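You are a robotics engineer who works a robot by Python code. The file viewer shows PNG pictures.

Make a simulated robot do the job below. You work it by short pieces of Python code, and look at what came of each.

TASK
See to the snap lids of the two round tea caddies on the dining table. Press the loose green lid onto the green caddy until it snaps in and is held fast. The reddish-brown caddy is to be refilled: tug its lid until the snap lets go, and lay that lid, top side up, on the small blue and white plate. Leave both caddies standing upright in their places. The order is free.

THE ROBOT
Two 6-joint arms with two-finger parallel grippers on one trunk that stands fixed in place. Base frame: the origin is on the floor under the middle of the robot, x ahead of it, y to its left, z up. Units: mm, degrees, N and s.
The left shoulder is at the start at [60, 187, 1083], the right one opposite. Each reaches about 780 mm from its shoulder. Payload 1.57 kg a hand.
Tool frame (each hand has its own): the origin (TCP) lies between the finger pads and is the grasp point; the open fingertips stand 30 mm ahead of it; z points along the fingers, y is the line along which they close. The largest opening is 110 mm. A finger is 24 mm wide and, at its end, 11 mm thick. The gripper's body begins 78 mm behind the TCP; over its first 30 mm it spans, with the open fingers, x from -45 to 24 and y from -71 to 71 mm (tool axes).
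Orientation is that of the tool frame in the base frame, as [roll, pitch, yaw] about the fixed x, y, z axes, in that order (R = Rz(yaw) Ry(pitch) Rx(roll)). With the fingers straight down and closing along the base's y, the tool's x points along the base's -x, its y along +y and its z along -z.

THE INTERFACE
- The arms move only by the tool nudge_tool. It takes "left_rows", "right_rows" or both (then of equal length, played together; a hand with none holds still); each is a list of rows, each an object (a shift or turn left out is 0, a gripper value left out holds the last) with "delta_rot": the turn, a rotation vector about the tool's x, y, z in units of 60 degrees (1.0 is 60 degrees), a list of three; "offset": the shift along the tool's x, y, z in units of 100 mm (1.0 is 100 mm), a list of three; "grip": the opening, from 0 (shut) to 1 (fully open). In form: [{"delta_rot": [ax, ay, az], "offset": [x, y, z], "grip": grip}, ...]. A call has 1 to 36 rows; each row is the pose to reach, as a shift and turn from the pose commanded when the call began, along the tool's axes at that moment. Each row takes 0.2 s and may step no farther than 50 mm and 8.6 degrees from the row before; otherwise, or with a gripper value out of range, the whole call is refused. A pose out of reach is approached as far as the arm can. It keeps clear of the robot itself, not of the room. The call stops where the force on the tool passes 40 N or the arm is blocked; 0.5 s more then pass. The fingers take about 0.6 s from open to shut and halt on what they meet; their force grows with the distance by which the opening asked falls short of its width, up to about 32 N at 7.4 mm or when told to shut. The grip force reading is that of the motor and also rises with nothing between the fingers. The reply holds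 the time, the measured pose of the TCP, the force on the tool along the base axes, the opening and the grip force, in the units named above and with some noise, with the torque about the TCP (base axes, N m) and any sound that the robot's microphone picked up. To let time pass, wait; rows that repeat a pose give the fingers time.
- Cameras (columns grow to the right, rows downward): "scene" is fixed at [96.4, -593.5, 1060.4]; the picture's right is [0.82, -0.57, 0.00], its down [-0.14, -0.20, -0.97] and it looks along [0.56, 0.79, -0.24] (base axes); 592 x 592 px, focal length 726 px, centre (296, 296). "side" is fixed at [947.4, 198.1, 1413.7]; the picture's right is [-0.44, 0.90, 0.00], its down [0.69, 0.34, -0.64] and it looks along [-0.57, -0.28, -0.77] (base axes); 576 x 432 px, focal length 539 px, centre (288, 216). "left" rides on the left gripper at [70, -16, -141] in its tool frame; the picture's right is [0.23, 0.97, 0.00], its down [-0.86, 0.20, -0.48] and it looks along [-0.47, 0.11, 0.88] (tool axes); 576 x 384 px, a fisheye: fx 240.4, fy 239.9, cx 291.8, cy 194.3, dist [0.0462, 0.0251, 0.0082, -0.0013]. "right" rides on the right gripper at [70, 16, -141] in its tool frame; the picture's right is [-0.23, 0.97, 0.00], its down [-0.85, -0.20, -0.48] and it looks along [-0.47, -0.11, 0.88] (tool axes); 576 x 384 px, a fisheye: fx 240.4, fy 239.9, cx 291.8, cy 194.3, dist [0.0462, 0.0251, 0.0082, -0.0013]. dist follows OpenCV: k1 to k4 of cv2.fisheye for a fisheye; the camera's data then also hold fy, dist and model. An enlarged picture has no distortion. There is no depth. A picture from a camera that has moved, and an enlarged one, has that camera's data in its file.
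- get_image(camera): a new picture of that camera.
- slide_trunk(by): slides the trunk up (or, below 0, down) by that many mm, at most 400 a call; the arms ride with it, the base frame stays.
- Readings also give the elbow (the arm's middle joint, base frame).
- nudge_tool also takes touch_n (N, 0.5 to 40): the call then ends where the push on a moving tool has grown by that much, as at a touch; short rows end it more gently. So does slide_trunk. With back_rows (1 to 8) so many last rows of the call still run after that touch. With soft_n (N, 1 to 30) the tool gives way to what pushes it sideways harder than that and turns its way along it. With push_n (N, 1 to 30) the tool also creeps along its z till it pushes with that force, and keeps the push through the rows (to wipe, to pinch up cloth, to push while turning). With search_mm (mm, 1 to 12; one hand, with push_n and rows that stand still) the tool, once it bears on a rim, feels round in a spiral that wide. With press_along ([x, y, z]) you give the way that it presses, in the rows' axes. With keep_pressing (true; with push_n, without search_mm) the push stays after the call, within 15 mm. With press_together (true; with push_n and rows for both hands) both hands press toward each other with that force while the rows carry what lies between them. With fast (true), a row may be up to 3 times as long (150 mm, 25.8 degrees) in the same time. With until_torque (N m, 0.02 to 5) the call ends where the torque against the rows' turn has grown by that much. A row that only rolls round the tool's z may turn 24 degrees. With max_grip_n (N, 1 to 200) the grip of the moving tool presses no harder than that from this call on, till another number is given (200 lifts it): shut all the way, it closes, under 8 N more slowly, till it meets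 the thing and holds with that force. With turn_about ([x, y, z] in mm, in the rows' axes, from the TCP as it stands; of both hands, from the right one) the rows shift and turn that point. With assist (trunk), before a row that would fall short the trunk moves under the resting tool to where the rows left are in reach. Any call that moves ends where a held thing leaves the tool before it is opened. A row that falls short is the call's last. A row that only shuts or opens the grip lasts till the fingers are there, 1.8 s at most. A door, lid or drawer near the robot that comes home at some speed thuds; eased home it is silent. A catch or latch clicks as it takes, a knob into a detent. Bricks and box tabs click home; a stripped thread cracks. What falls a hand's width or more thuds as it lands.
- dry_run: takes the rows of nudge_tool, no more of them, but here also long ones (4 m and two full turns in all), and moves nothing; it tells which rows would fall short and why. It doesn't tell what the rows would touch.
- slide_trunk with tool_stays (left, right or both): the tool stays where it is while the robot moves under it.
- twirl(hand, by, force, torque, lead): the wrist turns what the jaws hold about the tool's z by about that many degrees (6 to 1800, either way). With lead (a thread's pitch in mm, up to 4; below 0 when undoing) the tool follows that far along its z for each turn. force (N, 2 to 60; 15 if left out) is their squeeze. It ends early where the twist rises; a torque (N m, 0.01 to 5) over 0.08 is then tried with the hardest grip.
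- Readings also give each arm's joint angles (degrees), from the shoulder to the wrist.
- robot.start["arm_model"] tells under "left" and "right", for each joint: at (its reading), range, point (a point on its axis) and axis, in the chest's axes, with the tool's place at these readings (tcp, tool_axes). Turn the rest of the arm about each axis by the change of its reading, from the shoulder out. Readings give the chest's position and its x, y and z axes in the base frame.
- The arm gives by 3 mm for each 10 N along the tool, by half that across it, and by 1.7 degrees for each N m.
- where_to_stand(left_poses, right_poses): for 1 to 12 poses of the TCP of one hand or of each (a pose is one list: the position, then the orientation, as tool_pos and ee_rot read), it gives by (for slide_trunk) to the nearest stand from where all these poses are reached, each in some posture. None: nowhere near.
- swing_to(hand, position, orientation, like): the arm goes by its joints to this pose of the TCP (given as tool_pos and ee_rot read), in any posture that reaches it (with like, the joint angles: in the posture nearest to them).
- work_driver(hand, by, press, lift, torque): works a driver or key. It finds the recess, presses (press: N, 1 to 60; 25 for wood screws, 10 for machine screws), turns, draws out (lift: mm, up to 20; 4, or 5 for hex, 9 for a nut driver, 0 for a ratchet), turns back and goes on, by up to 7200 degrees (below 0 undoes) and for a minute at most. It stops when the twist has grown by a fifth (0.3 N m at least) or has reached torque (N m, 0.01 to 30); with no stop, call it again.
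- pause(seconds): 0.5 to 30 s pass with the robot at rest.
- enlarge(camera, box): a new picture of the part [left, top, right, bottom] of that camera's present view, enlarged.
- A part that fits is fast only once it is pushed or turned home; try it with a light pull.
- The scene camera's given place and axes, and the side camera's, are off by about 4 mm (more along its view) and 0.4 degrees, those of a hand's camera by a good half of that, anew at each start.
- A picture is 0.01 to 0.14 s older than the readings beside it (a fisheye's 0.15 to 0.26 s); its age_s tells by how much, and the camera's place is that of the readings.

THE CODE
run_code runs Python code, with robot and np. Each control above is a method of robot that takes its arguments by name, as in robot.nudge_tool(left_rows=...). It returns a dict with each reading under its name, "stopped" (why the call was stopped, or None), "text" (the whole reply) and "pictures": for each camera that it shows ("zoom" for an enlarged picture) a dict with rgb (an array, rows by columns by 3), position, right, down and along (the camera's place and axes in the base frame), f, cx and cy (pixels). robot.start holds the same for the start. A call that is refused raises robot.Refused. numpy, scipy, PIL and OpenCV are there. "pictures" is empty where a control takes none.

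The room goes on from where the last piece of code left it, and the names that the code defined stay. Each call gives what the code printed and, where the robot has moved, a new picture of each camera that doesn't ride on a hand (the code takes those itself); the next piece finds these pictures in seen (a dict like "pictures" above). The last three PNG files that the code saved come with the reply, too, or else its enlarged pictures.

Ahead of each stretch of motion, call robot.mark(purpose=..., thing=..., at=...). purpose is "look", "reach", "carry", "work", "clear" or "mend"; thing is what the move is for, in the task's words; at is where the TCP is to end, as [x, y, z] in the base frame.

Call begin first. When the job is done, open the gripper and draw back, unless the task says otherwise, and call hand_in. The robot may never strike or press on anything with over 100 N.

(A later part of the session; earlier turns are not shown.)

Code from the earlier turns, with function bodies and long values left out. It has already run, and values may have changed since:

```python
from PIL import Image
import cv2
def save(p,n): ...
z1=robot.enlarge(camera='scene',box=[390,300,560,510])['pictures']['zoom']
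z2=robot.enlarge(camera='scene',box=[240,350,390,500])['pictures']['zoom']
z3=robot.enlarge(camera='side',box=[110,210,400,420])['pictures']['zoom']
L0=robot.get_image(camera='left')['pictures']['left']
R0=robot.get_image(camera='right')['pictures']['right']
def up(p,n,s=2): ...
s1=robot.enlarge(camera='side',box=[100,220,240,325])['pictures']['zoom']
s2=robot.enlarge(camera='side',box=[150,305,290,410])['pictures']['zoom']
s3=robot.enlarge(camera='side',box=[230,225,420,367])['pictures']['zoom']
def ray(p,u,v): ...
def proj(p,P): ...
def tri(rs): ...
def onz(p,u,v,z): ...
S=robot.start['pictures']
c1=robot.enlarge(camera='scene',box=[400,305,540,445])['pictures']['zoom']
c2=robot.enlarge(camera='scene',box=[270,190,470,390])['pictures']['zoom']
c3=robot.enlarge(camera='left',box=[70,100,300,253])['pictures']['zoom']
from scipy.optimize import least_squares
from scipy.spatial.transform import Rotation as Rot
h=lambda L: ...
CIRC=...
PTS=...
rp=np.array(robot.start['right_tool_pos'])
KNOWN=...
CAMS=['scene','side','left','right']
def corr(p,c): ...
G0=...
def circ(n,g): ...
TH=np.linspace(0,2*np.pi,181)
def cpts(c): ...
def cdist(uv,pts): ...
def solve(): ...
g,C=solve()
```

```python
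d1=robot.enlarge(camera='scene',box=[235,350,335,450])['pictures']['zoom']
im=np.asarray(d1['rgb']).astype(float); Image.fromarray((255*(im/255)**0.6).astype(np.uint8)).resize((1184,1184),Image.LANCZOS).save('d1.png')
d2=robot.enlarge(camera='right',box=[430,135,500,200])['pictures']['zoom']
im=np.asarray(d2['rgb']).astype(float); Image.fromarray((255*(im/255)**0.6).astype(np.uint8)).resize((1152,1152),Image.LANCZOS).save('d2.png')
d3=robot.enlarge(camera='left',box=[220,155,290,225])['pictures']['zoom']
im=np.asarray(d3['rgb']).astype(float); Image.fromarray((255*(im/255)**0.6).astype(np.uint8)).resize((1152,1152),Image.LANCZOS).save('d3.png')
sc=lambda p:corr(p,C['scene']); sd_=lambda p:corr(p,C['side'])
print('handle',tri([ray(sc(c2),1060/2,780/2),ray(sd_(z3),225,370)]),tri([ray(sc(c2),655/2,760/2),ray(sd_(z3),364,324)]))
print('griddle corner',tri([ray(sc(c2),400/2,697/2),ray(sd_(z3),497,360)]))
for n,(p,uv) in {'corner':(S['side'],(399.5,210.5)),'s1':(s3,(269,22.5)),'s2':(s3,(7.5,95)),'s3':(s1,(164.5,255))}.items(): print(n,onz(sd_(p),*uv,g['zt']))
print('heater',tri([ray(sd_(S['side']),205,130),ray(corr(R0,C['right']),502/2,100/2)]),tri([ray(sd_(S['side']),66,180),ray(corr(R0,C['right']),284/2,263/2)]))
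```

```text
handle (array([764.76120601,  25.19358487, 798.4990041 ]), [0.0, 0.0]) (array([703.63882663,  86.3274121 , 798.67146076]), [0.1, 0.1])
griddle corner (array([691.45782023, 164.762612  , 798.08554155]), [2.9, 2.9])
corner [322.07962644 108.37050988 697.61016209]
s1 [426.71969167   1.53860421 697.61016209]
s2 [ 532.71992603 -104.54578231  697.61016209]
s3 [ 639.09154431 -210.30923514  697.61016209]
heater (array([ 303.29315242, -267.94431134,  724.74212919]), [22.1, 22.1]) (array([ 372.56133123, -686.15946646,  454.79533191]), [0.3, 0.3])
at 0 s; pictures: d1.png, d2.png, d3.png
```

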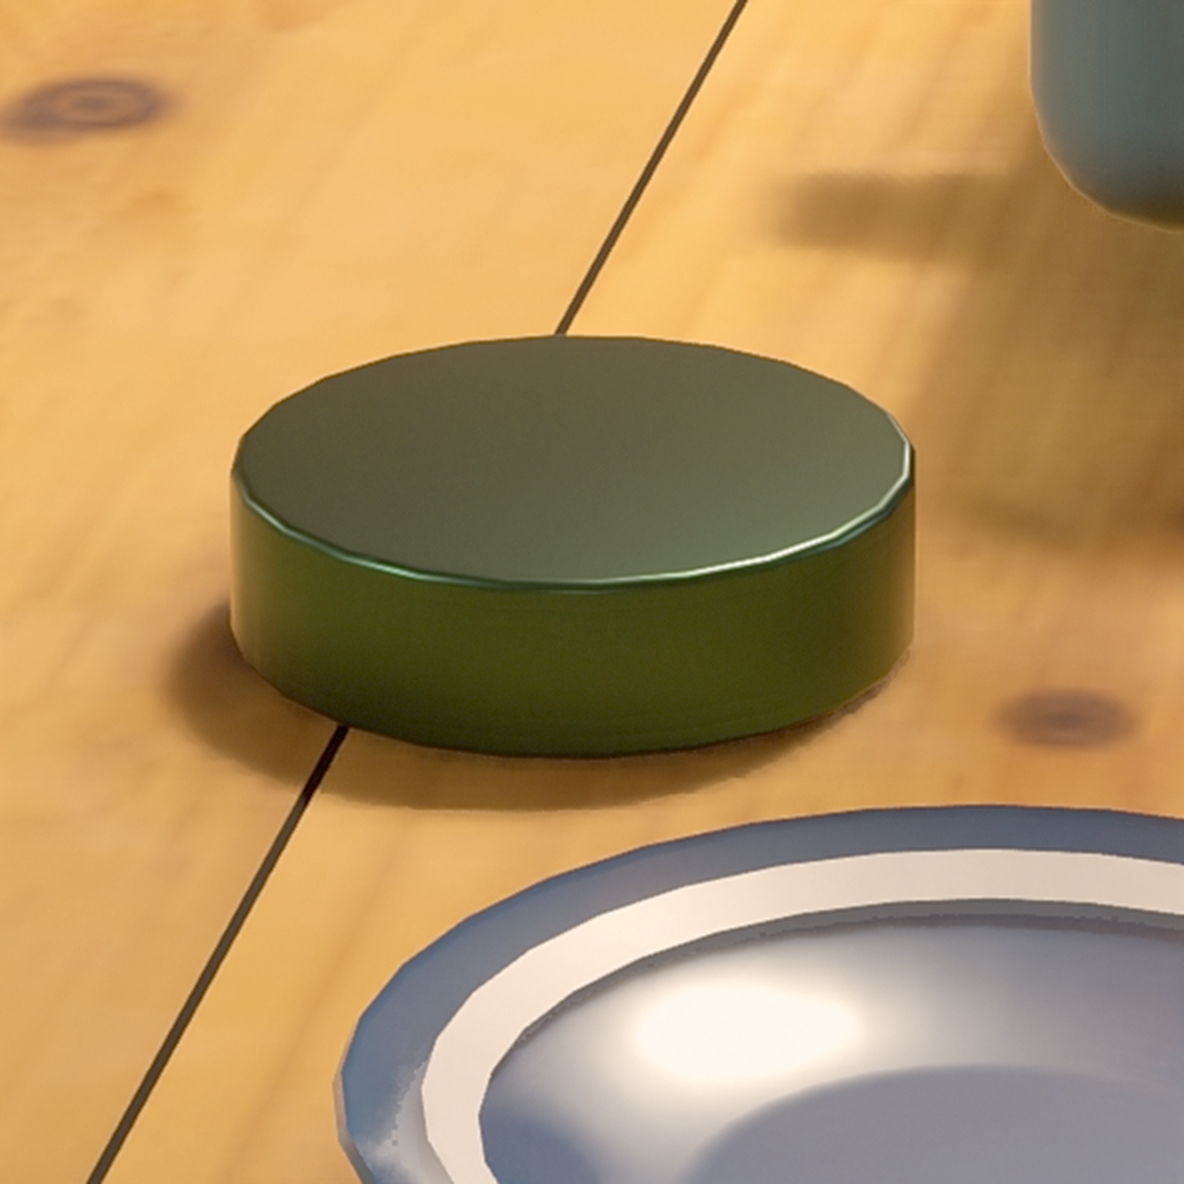

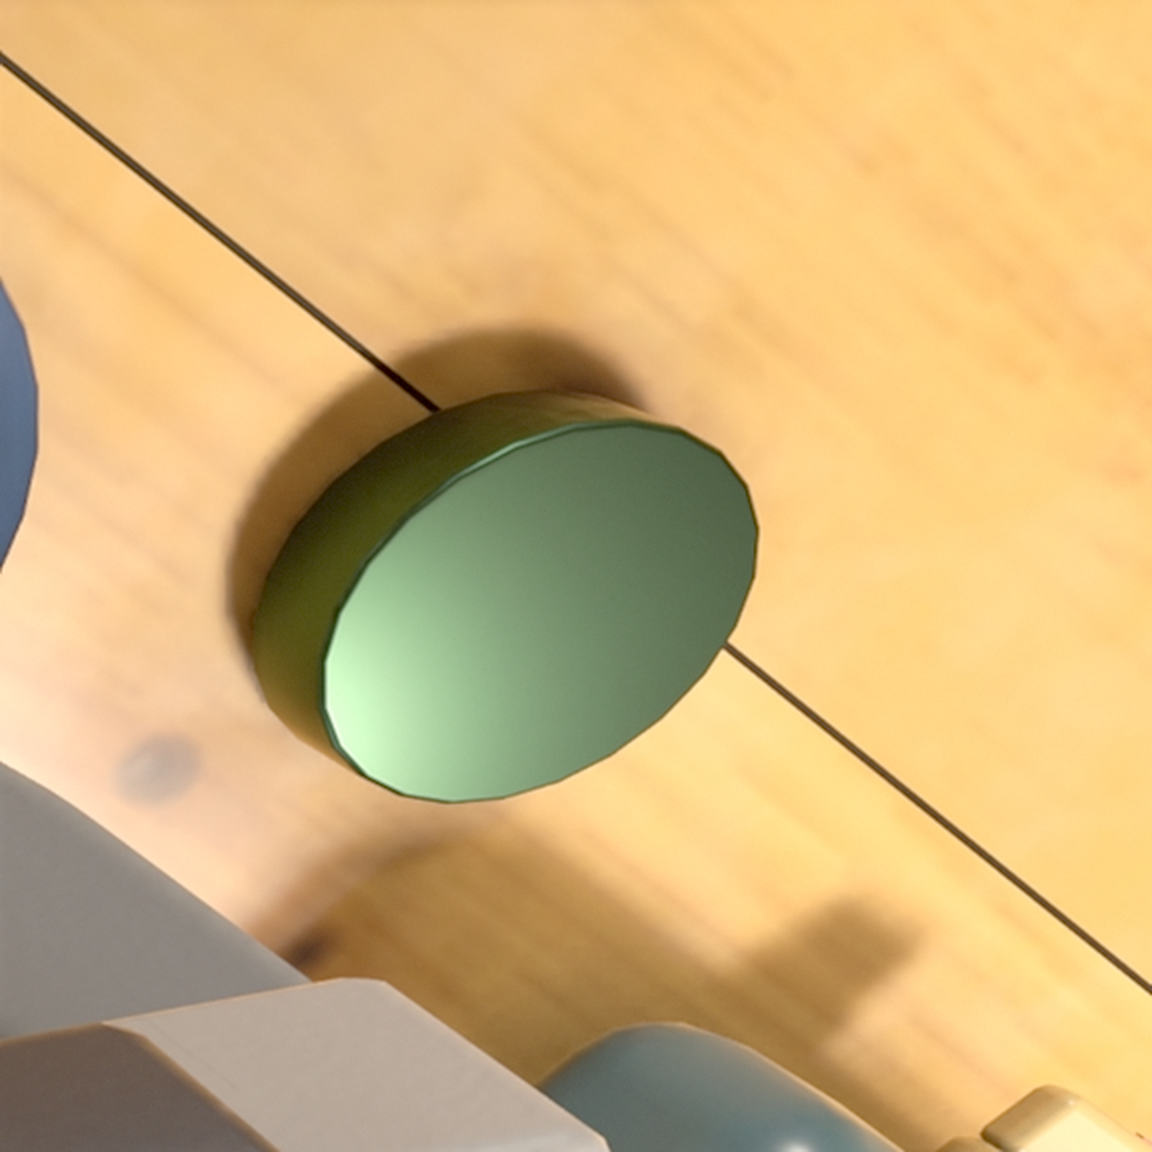

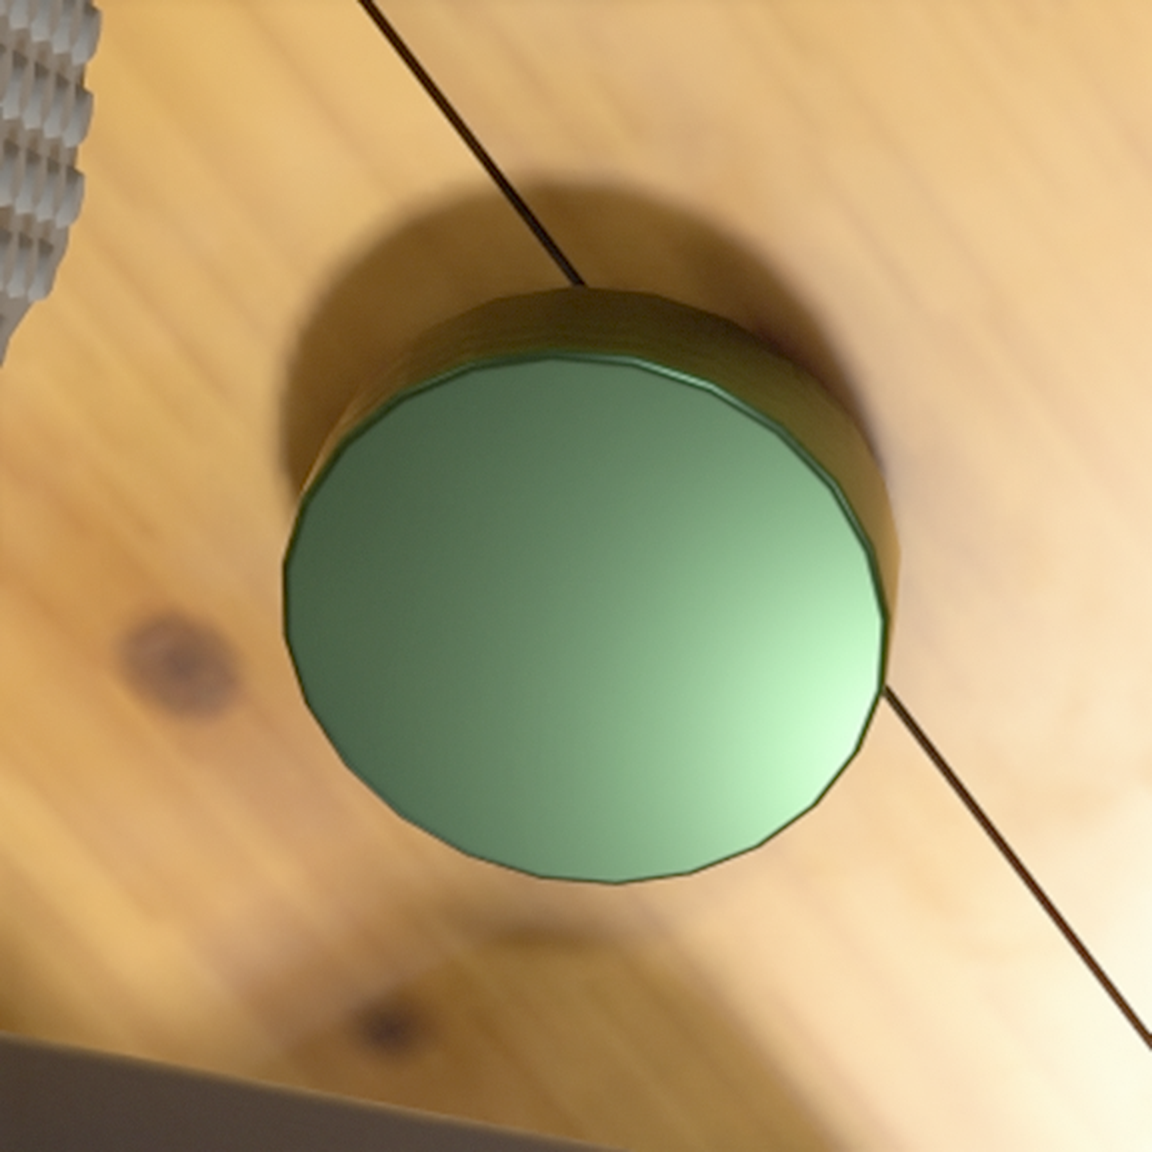

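```python
CIRC=[c for c in CIRC if not (c[0] in('lt','lb') and c[1] in('scene','left'))]
CIRC+=[('lt','scene',d1,h([(231,470),(275,403),(400,354),(570,335),(740,349),(850,385),(914,455),(850,545),(720,581),(560,592),(410,579),(285,535)])),
('lb','scene',d1,h([(231,630),(285,698),(410,743),(570,758),(720,746),(840,708),(908,650)])),
('lt','right',d2,h([(630,420),(722,452),(759,530),(735,630),(660,722),(560,782),(450,802),(360,775),(322,690),(335,610),(400,517),(520,438)])),
('lb','right',d2,h([(252,640),(268,575),(330,485),(440,410),(550,390)])),
('lt','left',d3,h([(555,351),(710,380),(838,482),(888,620),(860,750),(762,847),(615,884),(470,856),(345,760),(284,635),(303,495),(402,392)])),
('lb','left',d3,h([(575,287),(655,294),(730,320),(850,420),(899,550),(425,328)]))]
PTS['knot']=[('scene',d1,(1068/2,719/2)),('side',s3,(260.5,348)),('left',d3,(180/2,664/2)),('right',d2,(160/2,768/2))]
G0['lzb']=700
_circ=circ
def circ(n,g):
    if n=='lb': return (g['lx'],g['ly'],g['lzb'],g['lr'])
    return _circ(n,g)
print(d2['rgb'].shape,d3['rgb'].shape)
g,C=solve()
```

```text
(576, 576, 3) (576, 576, 3)
rt scene 0.16; rt side 0.24; rt left 0.34; rb scene 0.34; rb side 0.24; rb left 0.39; rl scene 0.2; rl side 0.21; gt scene 0.14; gt side 0.21; gb scene 0.34; gb side 0.11; lt side 0.68; lb side 0.12; pl scene 0.26; pl side 0.71; pl left 0.38; lt scene 0.36; lb scene 0.22; lt right 0.25; lb right 0.15; lt left 0.2; lb left 0.14; corner scene [-0.1  0. ]; corner side [-1.  -0.2]; corner left [0.1 0.1]; corner right [ 0.9 -0.3]; s1 side [-0.2  0.5]; s1 left [ 0.1 -0.4]; s2 side [0.  0.6]; s2 left [-0.3 -0.2]; s2 scene [-0.3 -0.1]; s3 side [0.9 0.4]; s3 left [-0.3 -0.2]; s3 scene [ 0.7 -0.2]; knot scene [-1.2  0.8]; knot side [ 0.1 -0. ]; knot left [ 0.4 -0.1]; knot right [-0.3  0.8]; known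 [0.2 0.2]; known [ 0.7 -0.1]; known [-1.2 -0.3]; 
{'zt': (697.7, 1.3), 'rx': (641.2, 1.3), 'ry': (-144.4, 1.2), 'rzt': (823.1, 1.0), 'rzl': (803.8, 1.0), 'rr': (36.5, 0.2), 'rrb': (35.9, 0.3), 'gx': (717.7, 1.4), 'gy': (-15.2, 1.2), 'gz': (803.1, 1.1), 'gr': (36.0, 0.2), 'lx': (580.2, 1.2), 'ly': (127.9, 1.3), 'lz': (717.0, 1.3), 'lr': (36.5, 0.2), 'px': (525.7, 1.1), 'py': (-21.5, 1.2), 'pz': (718.4, 1.3), 'pr': (59.6, 0.3), 'lzb': (698.4, 1.4)}
{'scene': array([-1.33,  0.58,  5.86, -0.37, -0.06,  0.07]), 'side': array([ 1.29, -0.04, -1.58, -0.25, -0.11,  0.08]), 'left': array([-0.8 ,  0.93, -0.64,  0.11, -0.16, -0.1 ]), 'right': array([-0.36, -0.82, -0.51,  0.15, -0.08, -0.01])}
at 0 s; pictures: none, as the robot has not moved
```

```python
AM=robot.start['arm_model']
def fk(hand,q,chest):
    m=AM[hand];R=np.eye(3);t=np.zeros(3);pts=[]
    for i in range(7):
        p=np.array(m['point'][i]);pts.append(R@p+t+chest)
        a=np.array(m['axis'][i])
        if np.linalg.norm(a)<.5: continue
        Ri=Rot.from_rotvec(a/np.linalg.norm(a)*np.radians(q[i]-m['at'][i])).as_matrix()
        t=R@(p-Ri@p)+t;R=R@Ri
    return R@np.array(m['tcp'])+t+chest,R@np.array(m['tool_axes']).T,np.array(pts)
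IDX=[0,1,3,4,5,6]
def ik(hand,P,Rm,chest,q0):
    rg=np.array(AM[hand]['range'])[IDX];q0=np.array(q0,float)
    def f(x):
        q=np.zeros(7);q[IDX]=x;p,R,_=fk(hand,q,chest)
        return np.r_[p-P,np.degrees(Rot.from_matrix(R@Rm.T).as_rotvec())*4,(x-q0[IDX])*0.03]
    o=least_squares(f,np.clip(q0[IDX],rg[:,0]+.01,rg[:,1]-.01),bounds=(rg[:,0],rg[:,1]));q=np.zeros(7);q[IDX]=o.x
    return q,np.linalg.norm(o.fun[:6])
def ori(yaw,tilt):
    t=np.radians(tilt);B=np.array([[-np.cos(t),0,np.sin(t)],[0,1,0],[-np.sin(t),0,-np.cos(t)]])
    return Rot.from_euler('z',yaw,degrees=True).as_matrix()@B
SH={'left':np.array([60.4,187.9]),'right':np.array([60.4,-186.9])}
def bearing(hand,xy): d=np.array(xy[:2])-SH[hand];return np.degrees(np.arctan2(d[1],d[0]))
def uvec(yaw): return np.array([np.cos(np.radians(yaw)),np.sin(np.radians(yaw)),0])
def lidpose(xy,zcorner,tilt=45,ahead=2,yaw=None):
    yaw=bearing('left',xy) if yaw is None else yaw;R=ori(yaw,tilt)
    return np.r_[xy,zcorner]+ahead*uvec(yaw)-R@np.array([12,0,30]),R
np.set_printoptions(precision=1,suppress=True)
for dz in (-80,-130,-180):
    ch=np.array([1.6,.4,1083.7+dz]);print('dz',dz)
    for n,xy,z in [('lid',(g['lx'],g['ly']),701),('green',(g['gx'],g['gy']),806),('green up',(g['gx'],g['gy']),846),('red',(g['rx'],g['ry']),809),('plate',(g['px'],g['py']),713)]:
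        P,R=lidpose(xy,z);q,e=ik('left',P,R,ch,[0,50,60,0,10,0,0][:4]+[0,10,0]);print(' ',n,P,q,round(e,1))
    for yaw,tilt in [(35,90),(50,90),(50,80),(60,80),(45,70)]:
        q=np.array(robot.start['right_joint angles']);P0=np.array([412.6,-212.3,982.6+dz]);P1=np.array([g['rx'],g['ry'],750])
        R0_=ori(0,0);R1=ori(yaw,tilt)
        for s in np.linspace(0,1,15):
            q,e=ik('right',P0+(P1-P0)*s,ori(yaw*min(1,s*1.5),tilt*s),ch,q)
        print('  right',yaw,tilt,q,round(e,1),fk('right',q,ch)[2][[3,5]].ravel())
# label heights
def oncyl(p,u,v,c,r):
    o,d=ray(p,u,v);a=d[:2]@d[:2];b=2*(o[:2]-c)@d[:2];cc=(o[:2]-c)@(o[:2]-c)-r*r
    return o+d*(-b-np.sqrt(b*b-4*a*cc))/(2*a)
print(oncyl(sc(c1),352/2,519/2,np.array([g['gx'],g['gy']]),36.2),oncyl(sc(c1),332/2,902/2,np.array([g['gx'],g['gy']]),36.2))
print(oncyl(sc(c1),760/2,973/2,np.array([g['rx'],g['ry']]),36.2),oncyl(sc(z1),320,490,np.array([g['rx'],g['ry']]),36.2))
```

```text
dz -80
  lid [569.6 129.1 730.7] [ -6.6  55.1   0.  112.3  -0.  -32.3   0. ] 0.0
  green [707.5 -12.1 835.7] [-17.2  63.5   0.   56.1   0.1  15.5  -0.1] 0.0
  green up [707.5 -12.1 875.7] [-17.2  59.5   0.   55.    0.1  20.6  -0.1] 0.0
  red [ 631.8 -139.   838.7] [-29.8  58.4   0.   66.2   0.2  10.5  -0.2] 0.0
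  plate [515.9 -17.1 742.7] [-24.2  51.9   0.  116.7  -0.1 -33.6   0.1] 0.0
  right 35 90 [  14.2   88.3    0.    74.3  129.4   78.7 -166.6] 0.0 [ 338.1 -257.4  979.8  442.2 -283.8  750.1]
  right 50 90 [  18.7   96.3    0.    49.9  107.9   78.3 -147.9] 0.0 [ 326.  -276.7  940.1  485.  -330.6  750.1]
  right 50 80 [  18.3   86.8    0.    60.9  103.2   70.  -148.1] 0.0 [ 333.  -276.8  986.8  487.4 -327.7  792.3]
  right 60 80 [  19.7   97.7    0.    33.5   89.2   75.7 -130.2] 0.0 [ 322.8 -280.6  932.8  521.5 -351.6  792.3]
  right 45 70 [  15.8   76.8    0.    74.5  106.1   58.6 -150.5] 0.0 [ 335.2 -264.8 1037.4  479.8 -305.9  833.2]
dz -130
  lid [569.6 129.1 730.7] [ -6.6  45.8   0.  115.4  -0.  -26.1   0. ] 0.0
  green [707.5 -12.1 835.7] [-17.2  58.6   0.   54.4   0.1  22.1  -0. ] 0.0
  green up [707.5 -12.1 875.7] [-17.2  55.9   0.   50.7   0.   28.5  -0. ] 0.0
  red [ 631.8 -139.   838.7] [-29.8  53.3   0.   64.6   0.1  17.2  -0.1] 0.0
  plate [515.9 -17.1 742.7] [-24.2  42.4   0.  119.3  -0.1 -26.7   0.1] 0.0
  right 35 90 [  14.2   78.3    0.    84.3  129.4   78.7 -166.6] 0.0 [ 338.  -257.3  979.7  442.2 -283.8  750.1]
  right 50 90 [  18.7   85.     0.    63.3  108.3   78.9 -150. ] 0.0 [ 332.7 -279.   946.1  485.  -330.6  750.1]
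  right 50 80 [  18.3   77.1    0.    70.3  103.1   69.9 -147.7] 0.0 [ 331.8 -276.4  985.8  487.4 -327.7  792.3]
  right 60 80 [  19.7   85.2    0.    49.5   90.    75.6 -133.7] 0.0 [ 331.1 -283.6  945.2  521.6 -351.6  792.3]
  right 45 70 [  15.8   67.9    0.    80.9  104.6   58.  -147.8] 0.0 [ 327.  -262.5 1030.9  479.8 -305.9  833.2]
dz -180
  lid [569.6 129.1 730.7] [ -6.6  37.    0.  116.4  -0.  -18.4   0. ] 0.0
  green [707.5 -12.1 835.7] [-17.2  55.4   0.   49.4   0.   30.3  -0. ] 0.0
  green up [707.5 -12.1 875.7] [-17.2  54.6   0.   41.9   0.   38.5  -0. ] 0.0
  red [ 631.8 -139.   838.7] [-29.8  49.6   0.   60.3   0.1  25.2  -0.1] 0.0
  plate [515.9 -17.1 742.7] [-24.2  33.5   0.  119.9  -0.1 -18.3   0.1] 0.0
  right 35 90 [  14.2   69.     0.    91.6  129.1   77.4 -165. ] 0.0 [ 330.3 -255.4  975.8  442.2 -283.8  750.1]
  right 50 90 [  18.7   75.4    0.    72.   108.2   78.7 -149.2] 0.0 [ 330.2 -278.1  943.9  485.  -330.6  750.1]
  right 50 80 [  18.3   68.4    0.    76.6  102.2   69.4 -145.2] 0.0 [ 324.2 -273.9  978.7  487.4 -327.7  792.3]
  right 60 80 [  19.7   75.8    0.    58.    89.8   75.6 -132.8] 0.0 [ 328.9 -282.8  942.   521.6 -351.6  792.3]
  right 45 70 [  15.8   59.8    0.    85.   102.1   57.1 -143.1] 0.0 [ 314.  -258.8 1019.1  479.8 -305.9  833.2]
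[688.9 -37.1 773.1] [688.9 -37.1 717. ]
[ 615.8 -170.2  773.6] [ 614.1 -168.4  717.1]
at 0 s; pictures: none, as the robot has not moved
```

```python
print(robot.get_image(camera='side').keys())
def show(r,hands=('left','right')):
    print('t',r.get('t'),'stopped:',r['stopped'])
    for hd in hands: print(' ',hd,r[hd+'_tool_pos'],r[hd+'_ee_rot'],'F',r[hd+'_wrist_force'],'T',r[hd+'_wrist_torque'],'gap',r[hd+'_finger_gap'],'gf',r[hd+'_grip_force'],'q',r[hd+'_joint angles'])
def meas(r,hd): return np.array(r[hd+'_tool_pos'],float),Rot.from_euler('xyz',r[hd+'_ee_rot'],degrees=True).as_matrix()
robot.mark(purpose='reach',thing='loose green lid',at=[569.6,129.1,730.7])
r=robot.slide_trunk(by=-130,tool_stays='right');print(r['text'])
```

```text
dict_keys(['stopped', 'text', 'taken', 'pictures'])
t: 2.5
left_tool_pos: [423.4, 167.1, 851.8]
left_ee_rot: [-180.0, -0.1, 180.0]
left_wrist_force: [-0.5, -0.2, 0.6]
left_wrist_torque: [-0.02, 0.0, 0.03]
left_finger_gap: 110.0
left_grip_force: 0.0
left_joint angles: [-3.0, 21.4, 0.0, 102.4, 0.0, 56.3, 3.0]
left_elbow: [197.0, 176.3, 1207.3]
right_tool_pos: [413.2, -212.7, 984.2]
right_ee_rot: [-179.9, 0.0, 180.0]
right_wrist_force: [-0.3, -0.8, -0.1]
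right_wrist_torque: [0.01, -0.03, 0.02]
right_finger_gap: 110.1
right_grip_force: 0.1
right_joint angles: [4.0, 13.6, 0.0, 82.9, 0.0, 83.6, -4.0]
right_elbow: [158.9, -192.3, 1225.5]
trunk travel left (down, up): [-481.0, 509.0]
chest position: [1.1, 0.4, 952.7]
chest axes: [[1.0, 0.0, -0.0012], [0.0, 1.0, 0.0001], [0.0012, -0.0001, 1.0]]
at 3 s; pictures: scene, side
```

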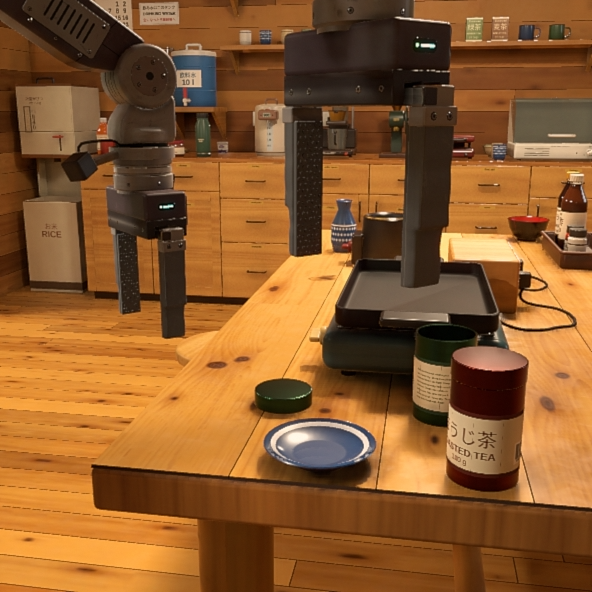

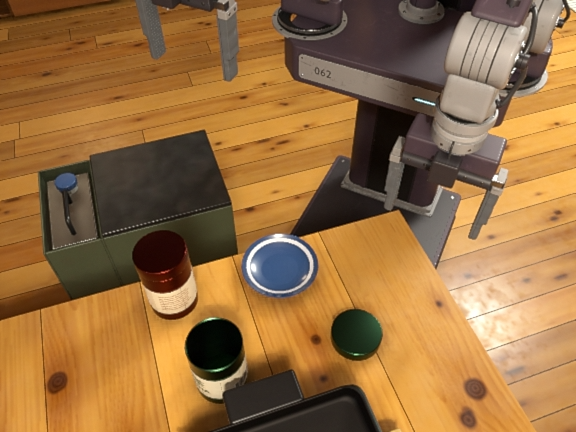

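```python
ps=np.array([robot.get_image(camera='left')['pictures']['left']['position'] for _ in range(6)]);print(ps,ps.mean(0))
CMD={'left':(np.array([422.6,167.5,851.2]),ori(0,0)),'right':(np.array([413.0,-212.4,983.8]),ori(0,0))}
def mkrows(hd,poses,grips=None):
    P0,R0=CMD[hd];rows=[]
    for i,(P,R) in enumerate(poses):
        row={'offset':[float(v) for v in R0.T@(P-P0)/100],'delta_rot':[float(v) for v in np.degrees(Rot.from_matrix(R0.T@R).as_rotvec())/60]}
        if grips is not None and grips[i] is not None: row['grip']=float(grips[i])
        rows.append(row)
    return rows
def steps(hd,poses):
    L=[CMD[hd]]+list(poses)
    return max(np.linalg.norm(a[0]-b[0]) for a,b in zip(L,L[1:])),max(np.degrees(Rot.from_matrix(a[1].T@b[1]).magnitude()) for a,b in zip(L,L[1:]))
def ease(n): s=np.arange(1,n+1)/n;return 0.35*s+0.65*(3*s*s-2*s**3)
def bez(pts,s):
    pts=[np.array(p,float) for p in pts]
    while len(pts)>1: pts=[a+(b-a)*s for a,b in zip(pts,pts[1:])]
    return pts[0]
def go(left=None,right=None,lg=None,rg=None,**kw):
    a={}
    if left: a['left_rows']=mkrows('left',left,lg)
    if right: a['right_rows']=mkrows('right',right,rg)
    r=robot.nudge_tool(**a,**kw)
    for hd,ps in(('left',left),('right',right)):
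        if ps: CMD[hd]=ps[-1] if r['stopped'] is None and 'push_n' not in kw else (meas(r,hd)[0],ps[-1][1])
    return r
Pg,Rg=lidpose((g['lx'],g['ly']),701.5)
Pa=Pg+np.array([0,0,32])-25*uvec(-6.6)
path=[]
for s in ease(9):
    P=bez([CMD['left'][0],Pa+np.array([-45,8,45]),Pa],s);b=bearing('left',P)
    path.append((P,ori(b*min(1,s*3),45*s)))
print(steps('left',path),Pa)
print(robot.dry_run(left_rows=mkrows('left',path))['text'])
q=r['left_joint angles']
for P,R in path:
    q,e=ik('left',P,R,np.array(r['chest position']),q);print(q,round(e,1))
```

```text
[[352.7 150.6 992.7]
 [352.7 150.6 992.7]
 [352.7 150.6 992.7]
 [352.7 150.6 992.7]
 [352.7 150.6 992.7]
 [352.7 150.6 992.7]] [352.7 150.6 992.7]
(np.float64(23.066170319575942), np.float64(6.620334356346489)) [544.7 132.  763.2]
every row is in reach
[ -3.7  21.8   0.  103.5  -0.2  52.1   3.2] 0.0
[ -4.4  22.1   0.  105.6  -0.4  45.2   2.7] 0.0
[ -5.   22.7   0.  108.6  -0.3  35.9   1. ] 0.0
[ -5.4  23.9   0.  112.1   0.   24.9  -0. ] 0.0
[ -5.9  25.9   0.  115.6   0.   12.8  -0.1] 0.0
[ -6.2  28.7   0.  118.7   0.4   0.5  -0.5] 0.0
[ -6.4  32.    0.  120.9  -0.1 -10.7   0.1] 0.0
[ -6.5  35.1   0.  122.3  -0.1 -19.6   0. ] 0.0
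[ -6.6  37.4   0.  122.9  -0.  -25.2   0. ] 0.0
at 3 s; pictures: scene, side
```

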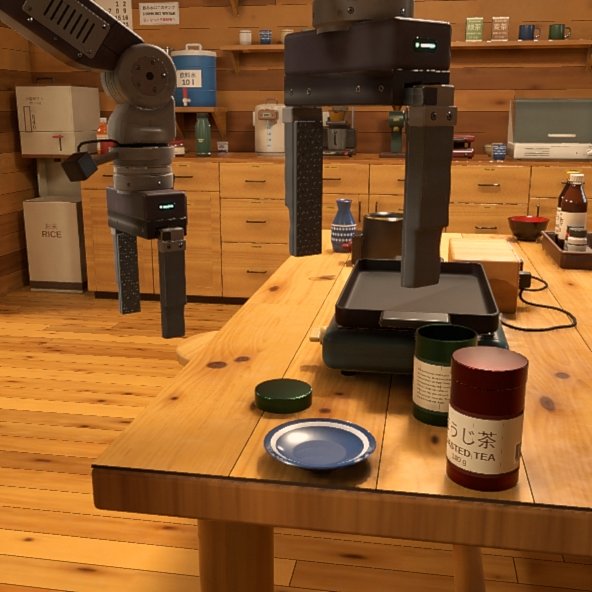

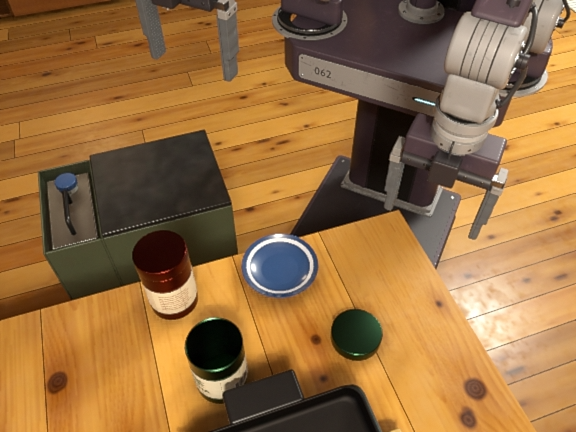

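```python
robot.mark(purpose='reach',thing='loose green lid',at=[float(v) for v in Pg])
r=go(left=path,lg=list(np.linspace(1,.86,len(path))));show(r,['left'])
def gam(p,n,s=2,gm=.7,over=None):
    im=(255*(np.asarray(p['rgb']).astype(float)/255)**gm).astype(np.uint8)
    im=cv2.resize(im,None,fx=s,fy=s,interpolation=cv2.INTER_CUBIC)
    if over is not None:
        q,Ls=over
        for L in Ls:
            for u,v in proj(q,L)*s:
                if 0<=u<im.shape[1] and 0<=v<im.shape[0]: cv2.circle(im,(int(u),int(v)),1,(0,255,255),-1)
    Image.fromarray(im).save(n)
def tips(P,R,gap):
    out=[]
    for sg in(1,-1):
        cs=[np.array(c) for c in[(12,sg*gap/2,0),(12,sg*gap/2,30),(-12,sg*gap/2,30),(-12,sg*gap/2,0)]]
        for a,b in zip(cs,cs[1:]): out+=[P+R@(a+(b-a)*t) for t in np.linspace(0,1,9)]
    return np.array(out)
def zoom(cam,box): return robot.enlarge(camera=cam,box=box)['pictures']['zoom']
P,R=meas(r,'left');ov=[cpts(circ(n,g))[::3] for n in('lt','lb','gt','gb','rt','rl','pl')]+[tips(P,R,r['left_finger_gap'])]
e1=zoom('left',[130,60,400,300]);gam(e1,'e1.png',over=(corr(e1,C['left']),ov))
e2=zoom('scene',[200,280,350,430]);gam(e2,'e2.png',over=(sc(e2),ov))
e3=robot.get_image(camera='left')['pictures']['left'];gam(e3,'e3.png',over=(corr(e3,C['left']),ov))
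print(CMD['left'][0],R.T@(e1['position']-P))
```

```text
t 5.2 stopped: None
  left [544.3, 132.5, 763.0] [-179.9, 44.9, 173.5] F [-0.1, -0.6, -0.1] T [-0.03, 0.02, 0.02] gap 95.1 gf 0.2 q [-6.4, 37.0, 0.0, 123.2, -0.2, -25.1, 0.2]
[544.7 132.  763.2] [  70.9  -17.4 -142.3]
at 5 s; pictures: scene, side, e1.png, e2.png, e3.png
```

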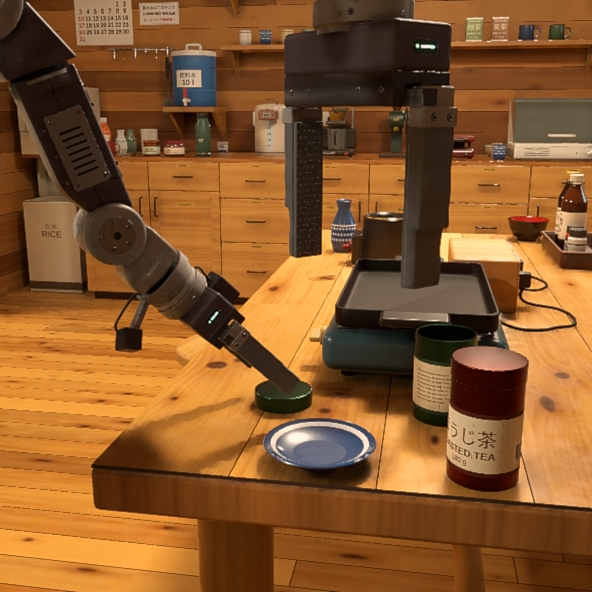

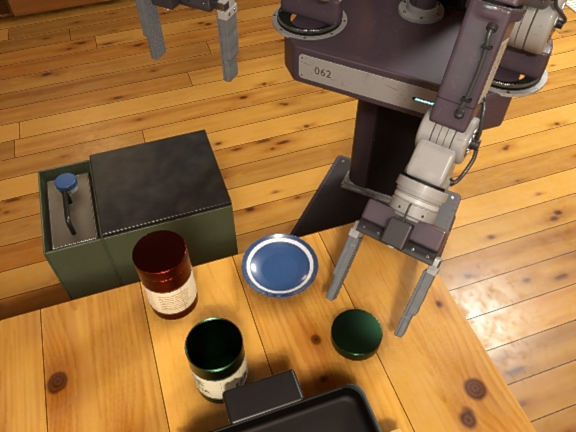

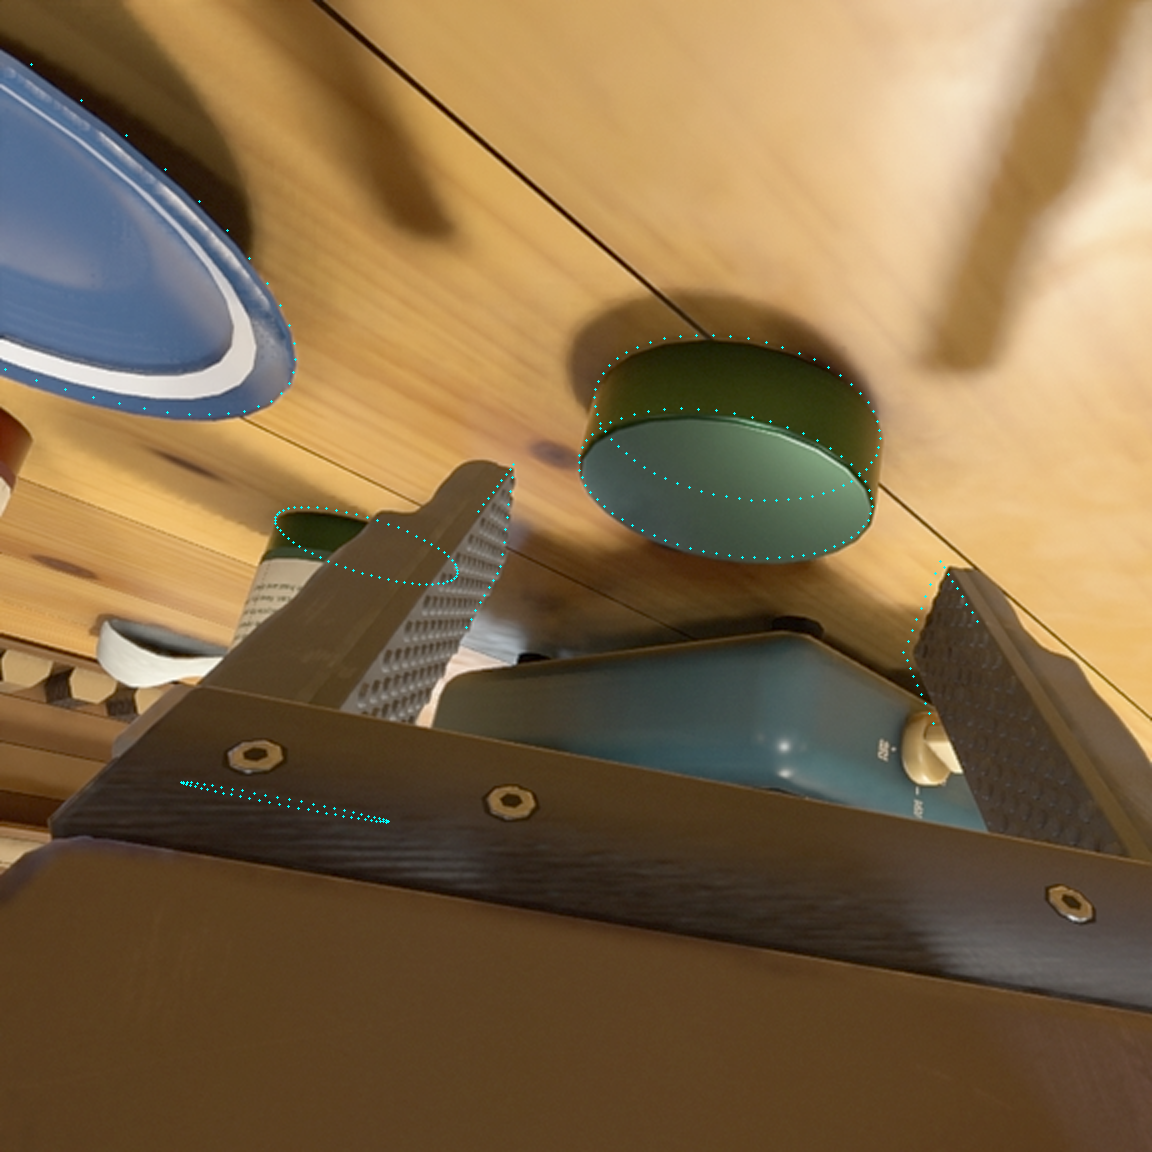

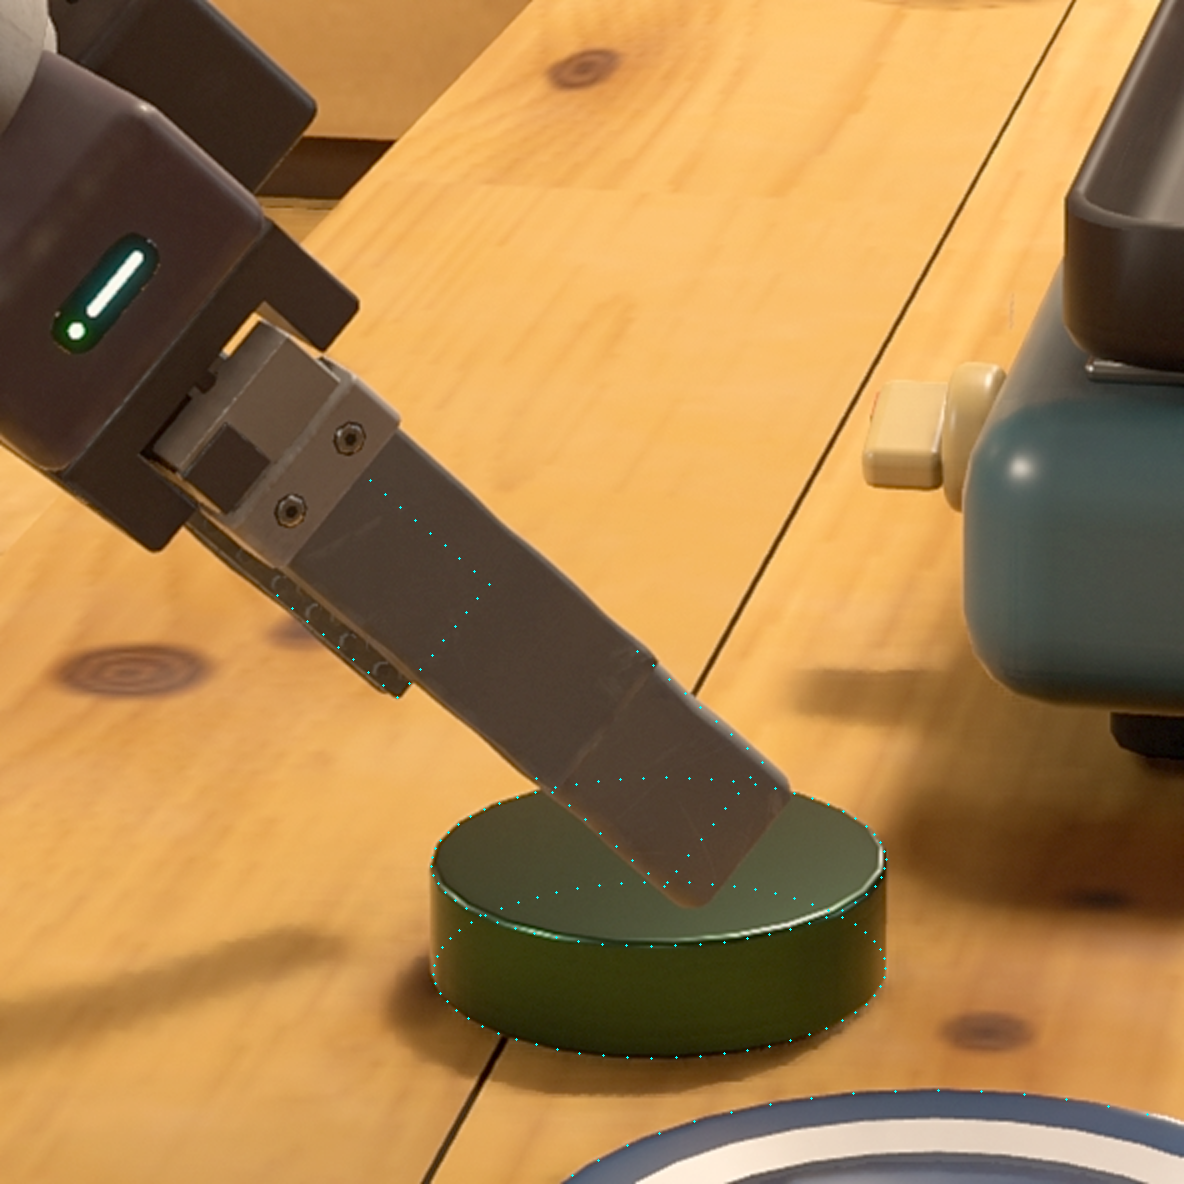

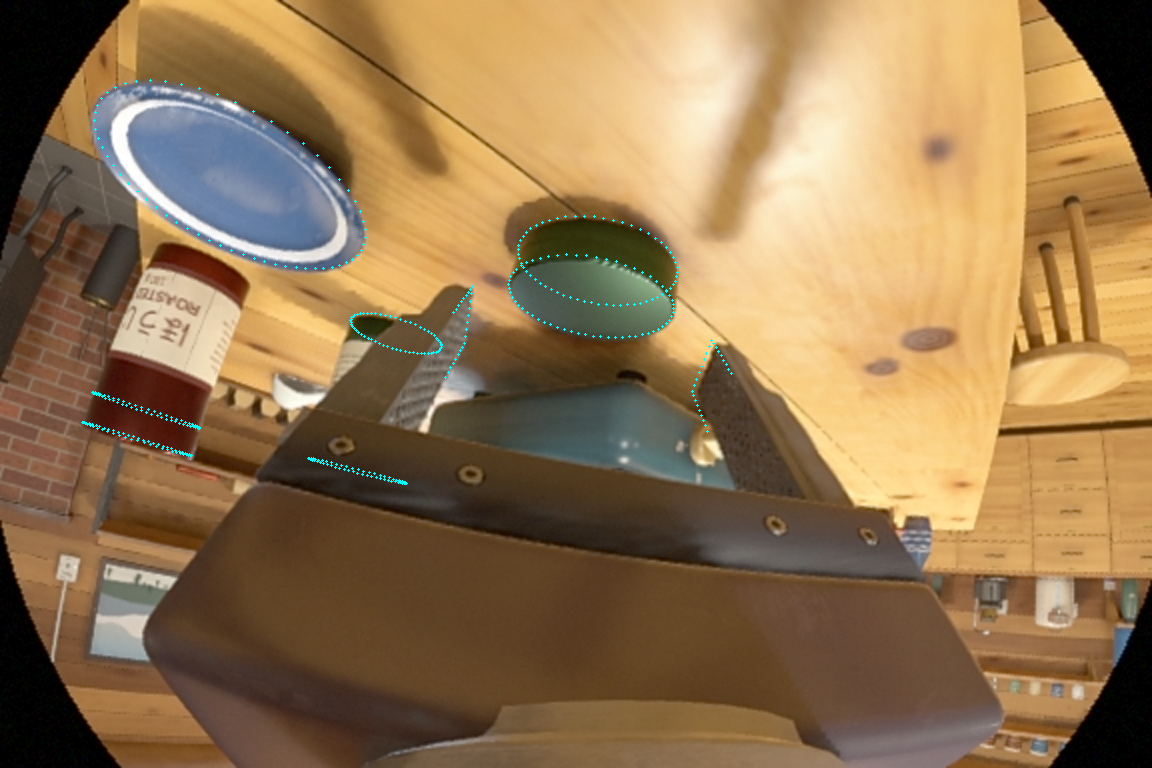

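```python
CIRC+=[('lt','left',e1,h([(580,462),(600,432),(650,416),(700,414),(760,422),(820,445),(862,478),(874,510),(850,545),(770,564),(680,553),(610,514)])),
('lb','left',e1,h([(598,390),(640,352),(700,339),(760,345),(820,367),(865,402)])),
('pl','left',e1,h([(0,48),(100,122),(200,210),(270,297),(296,365),(265,408),(190,420),(100,407),(0,378)]))]
KNOWN+=[('left',e1,(515/2,468/2),P+R@[12,-47.5,30]),('left',e1,(949/2,568/2),P+R@[12,47.5,30]),('left',e1,(912/2,657/2),P+R@[-12,47.5,30]),('scene',e2,(399/2,697/2),P+R@[12,47.5,30])]
g,C=solve()
```

```text
rt scene 0.17; rt side 0.24; rt left 0.36; rb scene 0.33; rb side 0.23; rb left 0.38; rl scene 0.2; rl side 0.2; gt scene 0.14; gt side 0.21; gb scene 0.36; gb side 0.11; lt side 0.69; lb side 0.1; pl scene 0.25; pl side 0.71; pl left 0.4; lt scene 0.34; lb scene 0.21; lt right 0.25; lb right 0.15; lt left 0.17; lb left 0.16; lt left 0.35; lb left 0.2; pl left 0.42; corner scene [-0.1  0.1]; corner side [-1.1 -0.2]; corner left [0.1 0.1]; corner right [ 0.8 -0.2]; s1 side [-0.3  0.5]; s1 left [ 0.2 -0.4]; s2 side [0.  0.7]; s2 left [-0.4 -0.2]; s2 scene [-0.4 -0.1]; s3 side [1.  0.5]; s3 left [-0.4 -0.2]; s3 scene [ 0.7 -0.3]; knot scene [-1.1  0.9]; knot side [-0.  -0.1]; knot left [0.5 0. ]; knot right [-0.3  0.7]; known [0.3 0.2]; known [ 0.9 -0.1]; known [-0.8 -0.2]; known [1.2 0.1]; known [-0.6 -0.6]; known [-0.5  0.1]; known [0.3 0.5]; 
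{'zt': (698.9, 0.6), 'rx': (639.7, 0.7), 'ry': (-144.2, 0.8), 'rzt': (823.7, 0.5), 'rzl': (804.5, 0.5), 'rr': (36.4, 0.2), 'rrb': (35.8, 0.2), 'gx': (715.9, 0.8), 'gy': (-15.6, 0.8), 'gz': (803.7, 0.5), 'gr': (35.8, 0.2), 'lx': (578.9, 0.7), 'ly': (126.8, 0.6), 'lz': (718.2, 0.6), 'lr': (36.3, 0.1), 'px': (524.7, 0.6), 'py': (-21.9, 0.7), 'pz': (719.6, 0.6), 'pr': (59.4, 0.2), 'lzb': (699.7, 0.6)}
{'scene': array([-1. ,  0.5,  8.2, -0.4, -0.1,  0.1]), 'side': array([ 1.5, -0.8,  1.8, -0.2, -0.1,  0.1]), 'left': array([-2.3, -0.1, -0.3,  0.1, -0.1, -0.1]), 'right': array([-0.3, -1.1, -0.3,  0.2, -0.1, -0. ])}
at 5 s; pictures: none, as the robot has not moved
```

```python
Pg,Rg=lidpose((g['lx'],g['ly']),702.5)
robot.mark(purpose='reach',thing='loose green lid',at=[float(v) for v in Pg])
P0=CMD['left'][0]
path=[(bez([P0,Pg+[0,0,15],Pg],s),Rg) for s in ease(5)]
r=go(left=path+[path[-1]]*2,lg=[.86]*6+[0]);show(r,['left']);print(CMD['left'][0])
P,R=meas(r,'left');ov=[cpts(circ(n,g))[::3] for n in('lt','lb')]+[tips(P,R,r['left_finger_gap'])]
f1=zoom('left',[210,110,390,260]);gam(f1,'f1.png',over=(corr(f1,C['left']),ov))
f2=zoom('scene',[235,340,335,440]);gam(f2,'f2.png',over=(sc(f2),ov))
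Pgrasp,Rgrasp=P,R
```

```text
t 7.4 stopped: None
  left [568.0, 128.4, 732.3] [-179.8, 44.8, 173.3] F [-0.3, -0.3, 1.5] T [0.0, 0.0, 0.03] gap 71.0 gf 32.1 q [-6.5, 44.8, 0.0, 116.0, -0.7, -25.6, 0.4]
[568.2 128.  732.2]
at 7 s; pictures: scene, side, f1.png, f2.png
```

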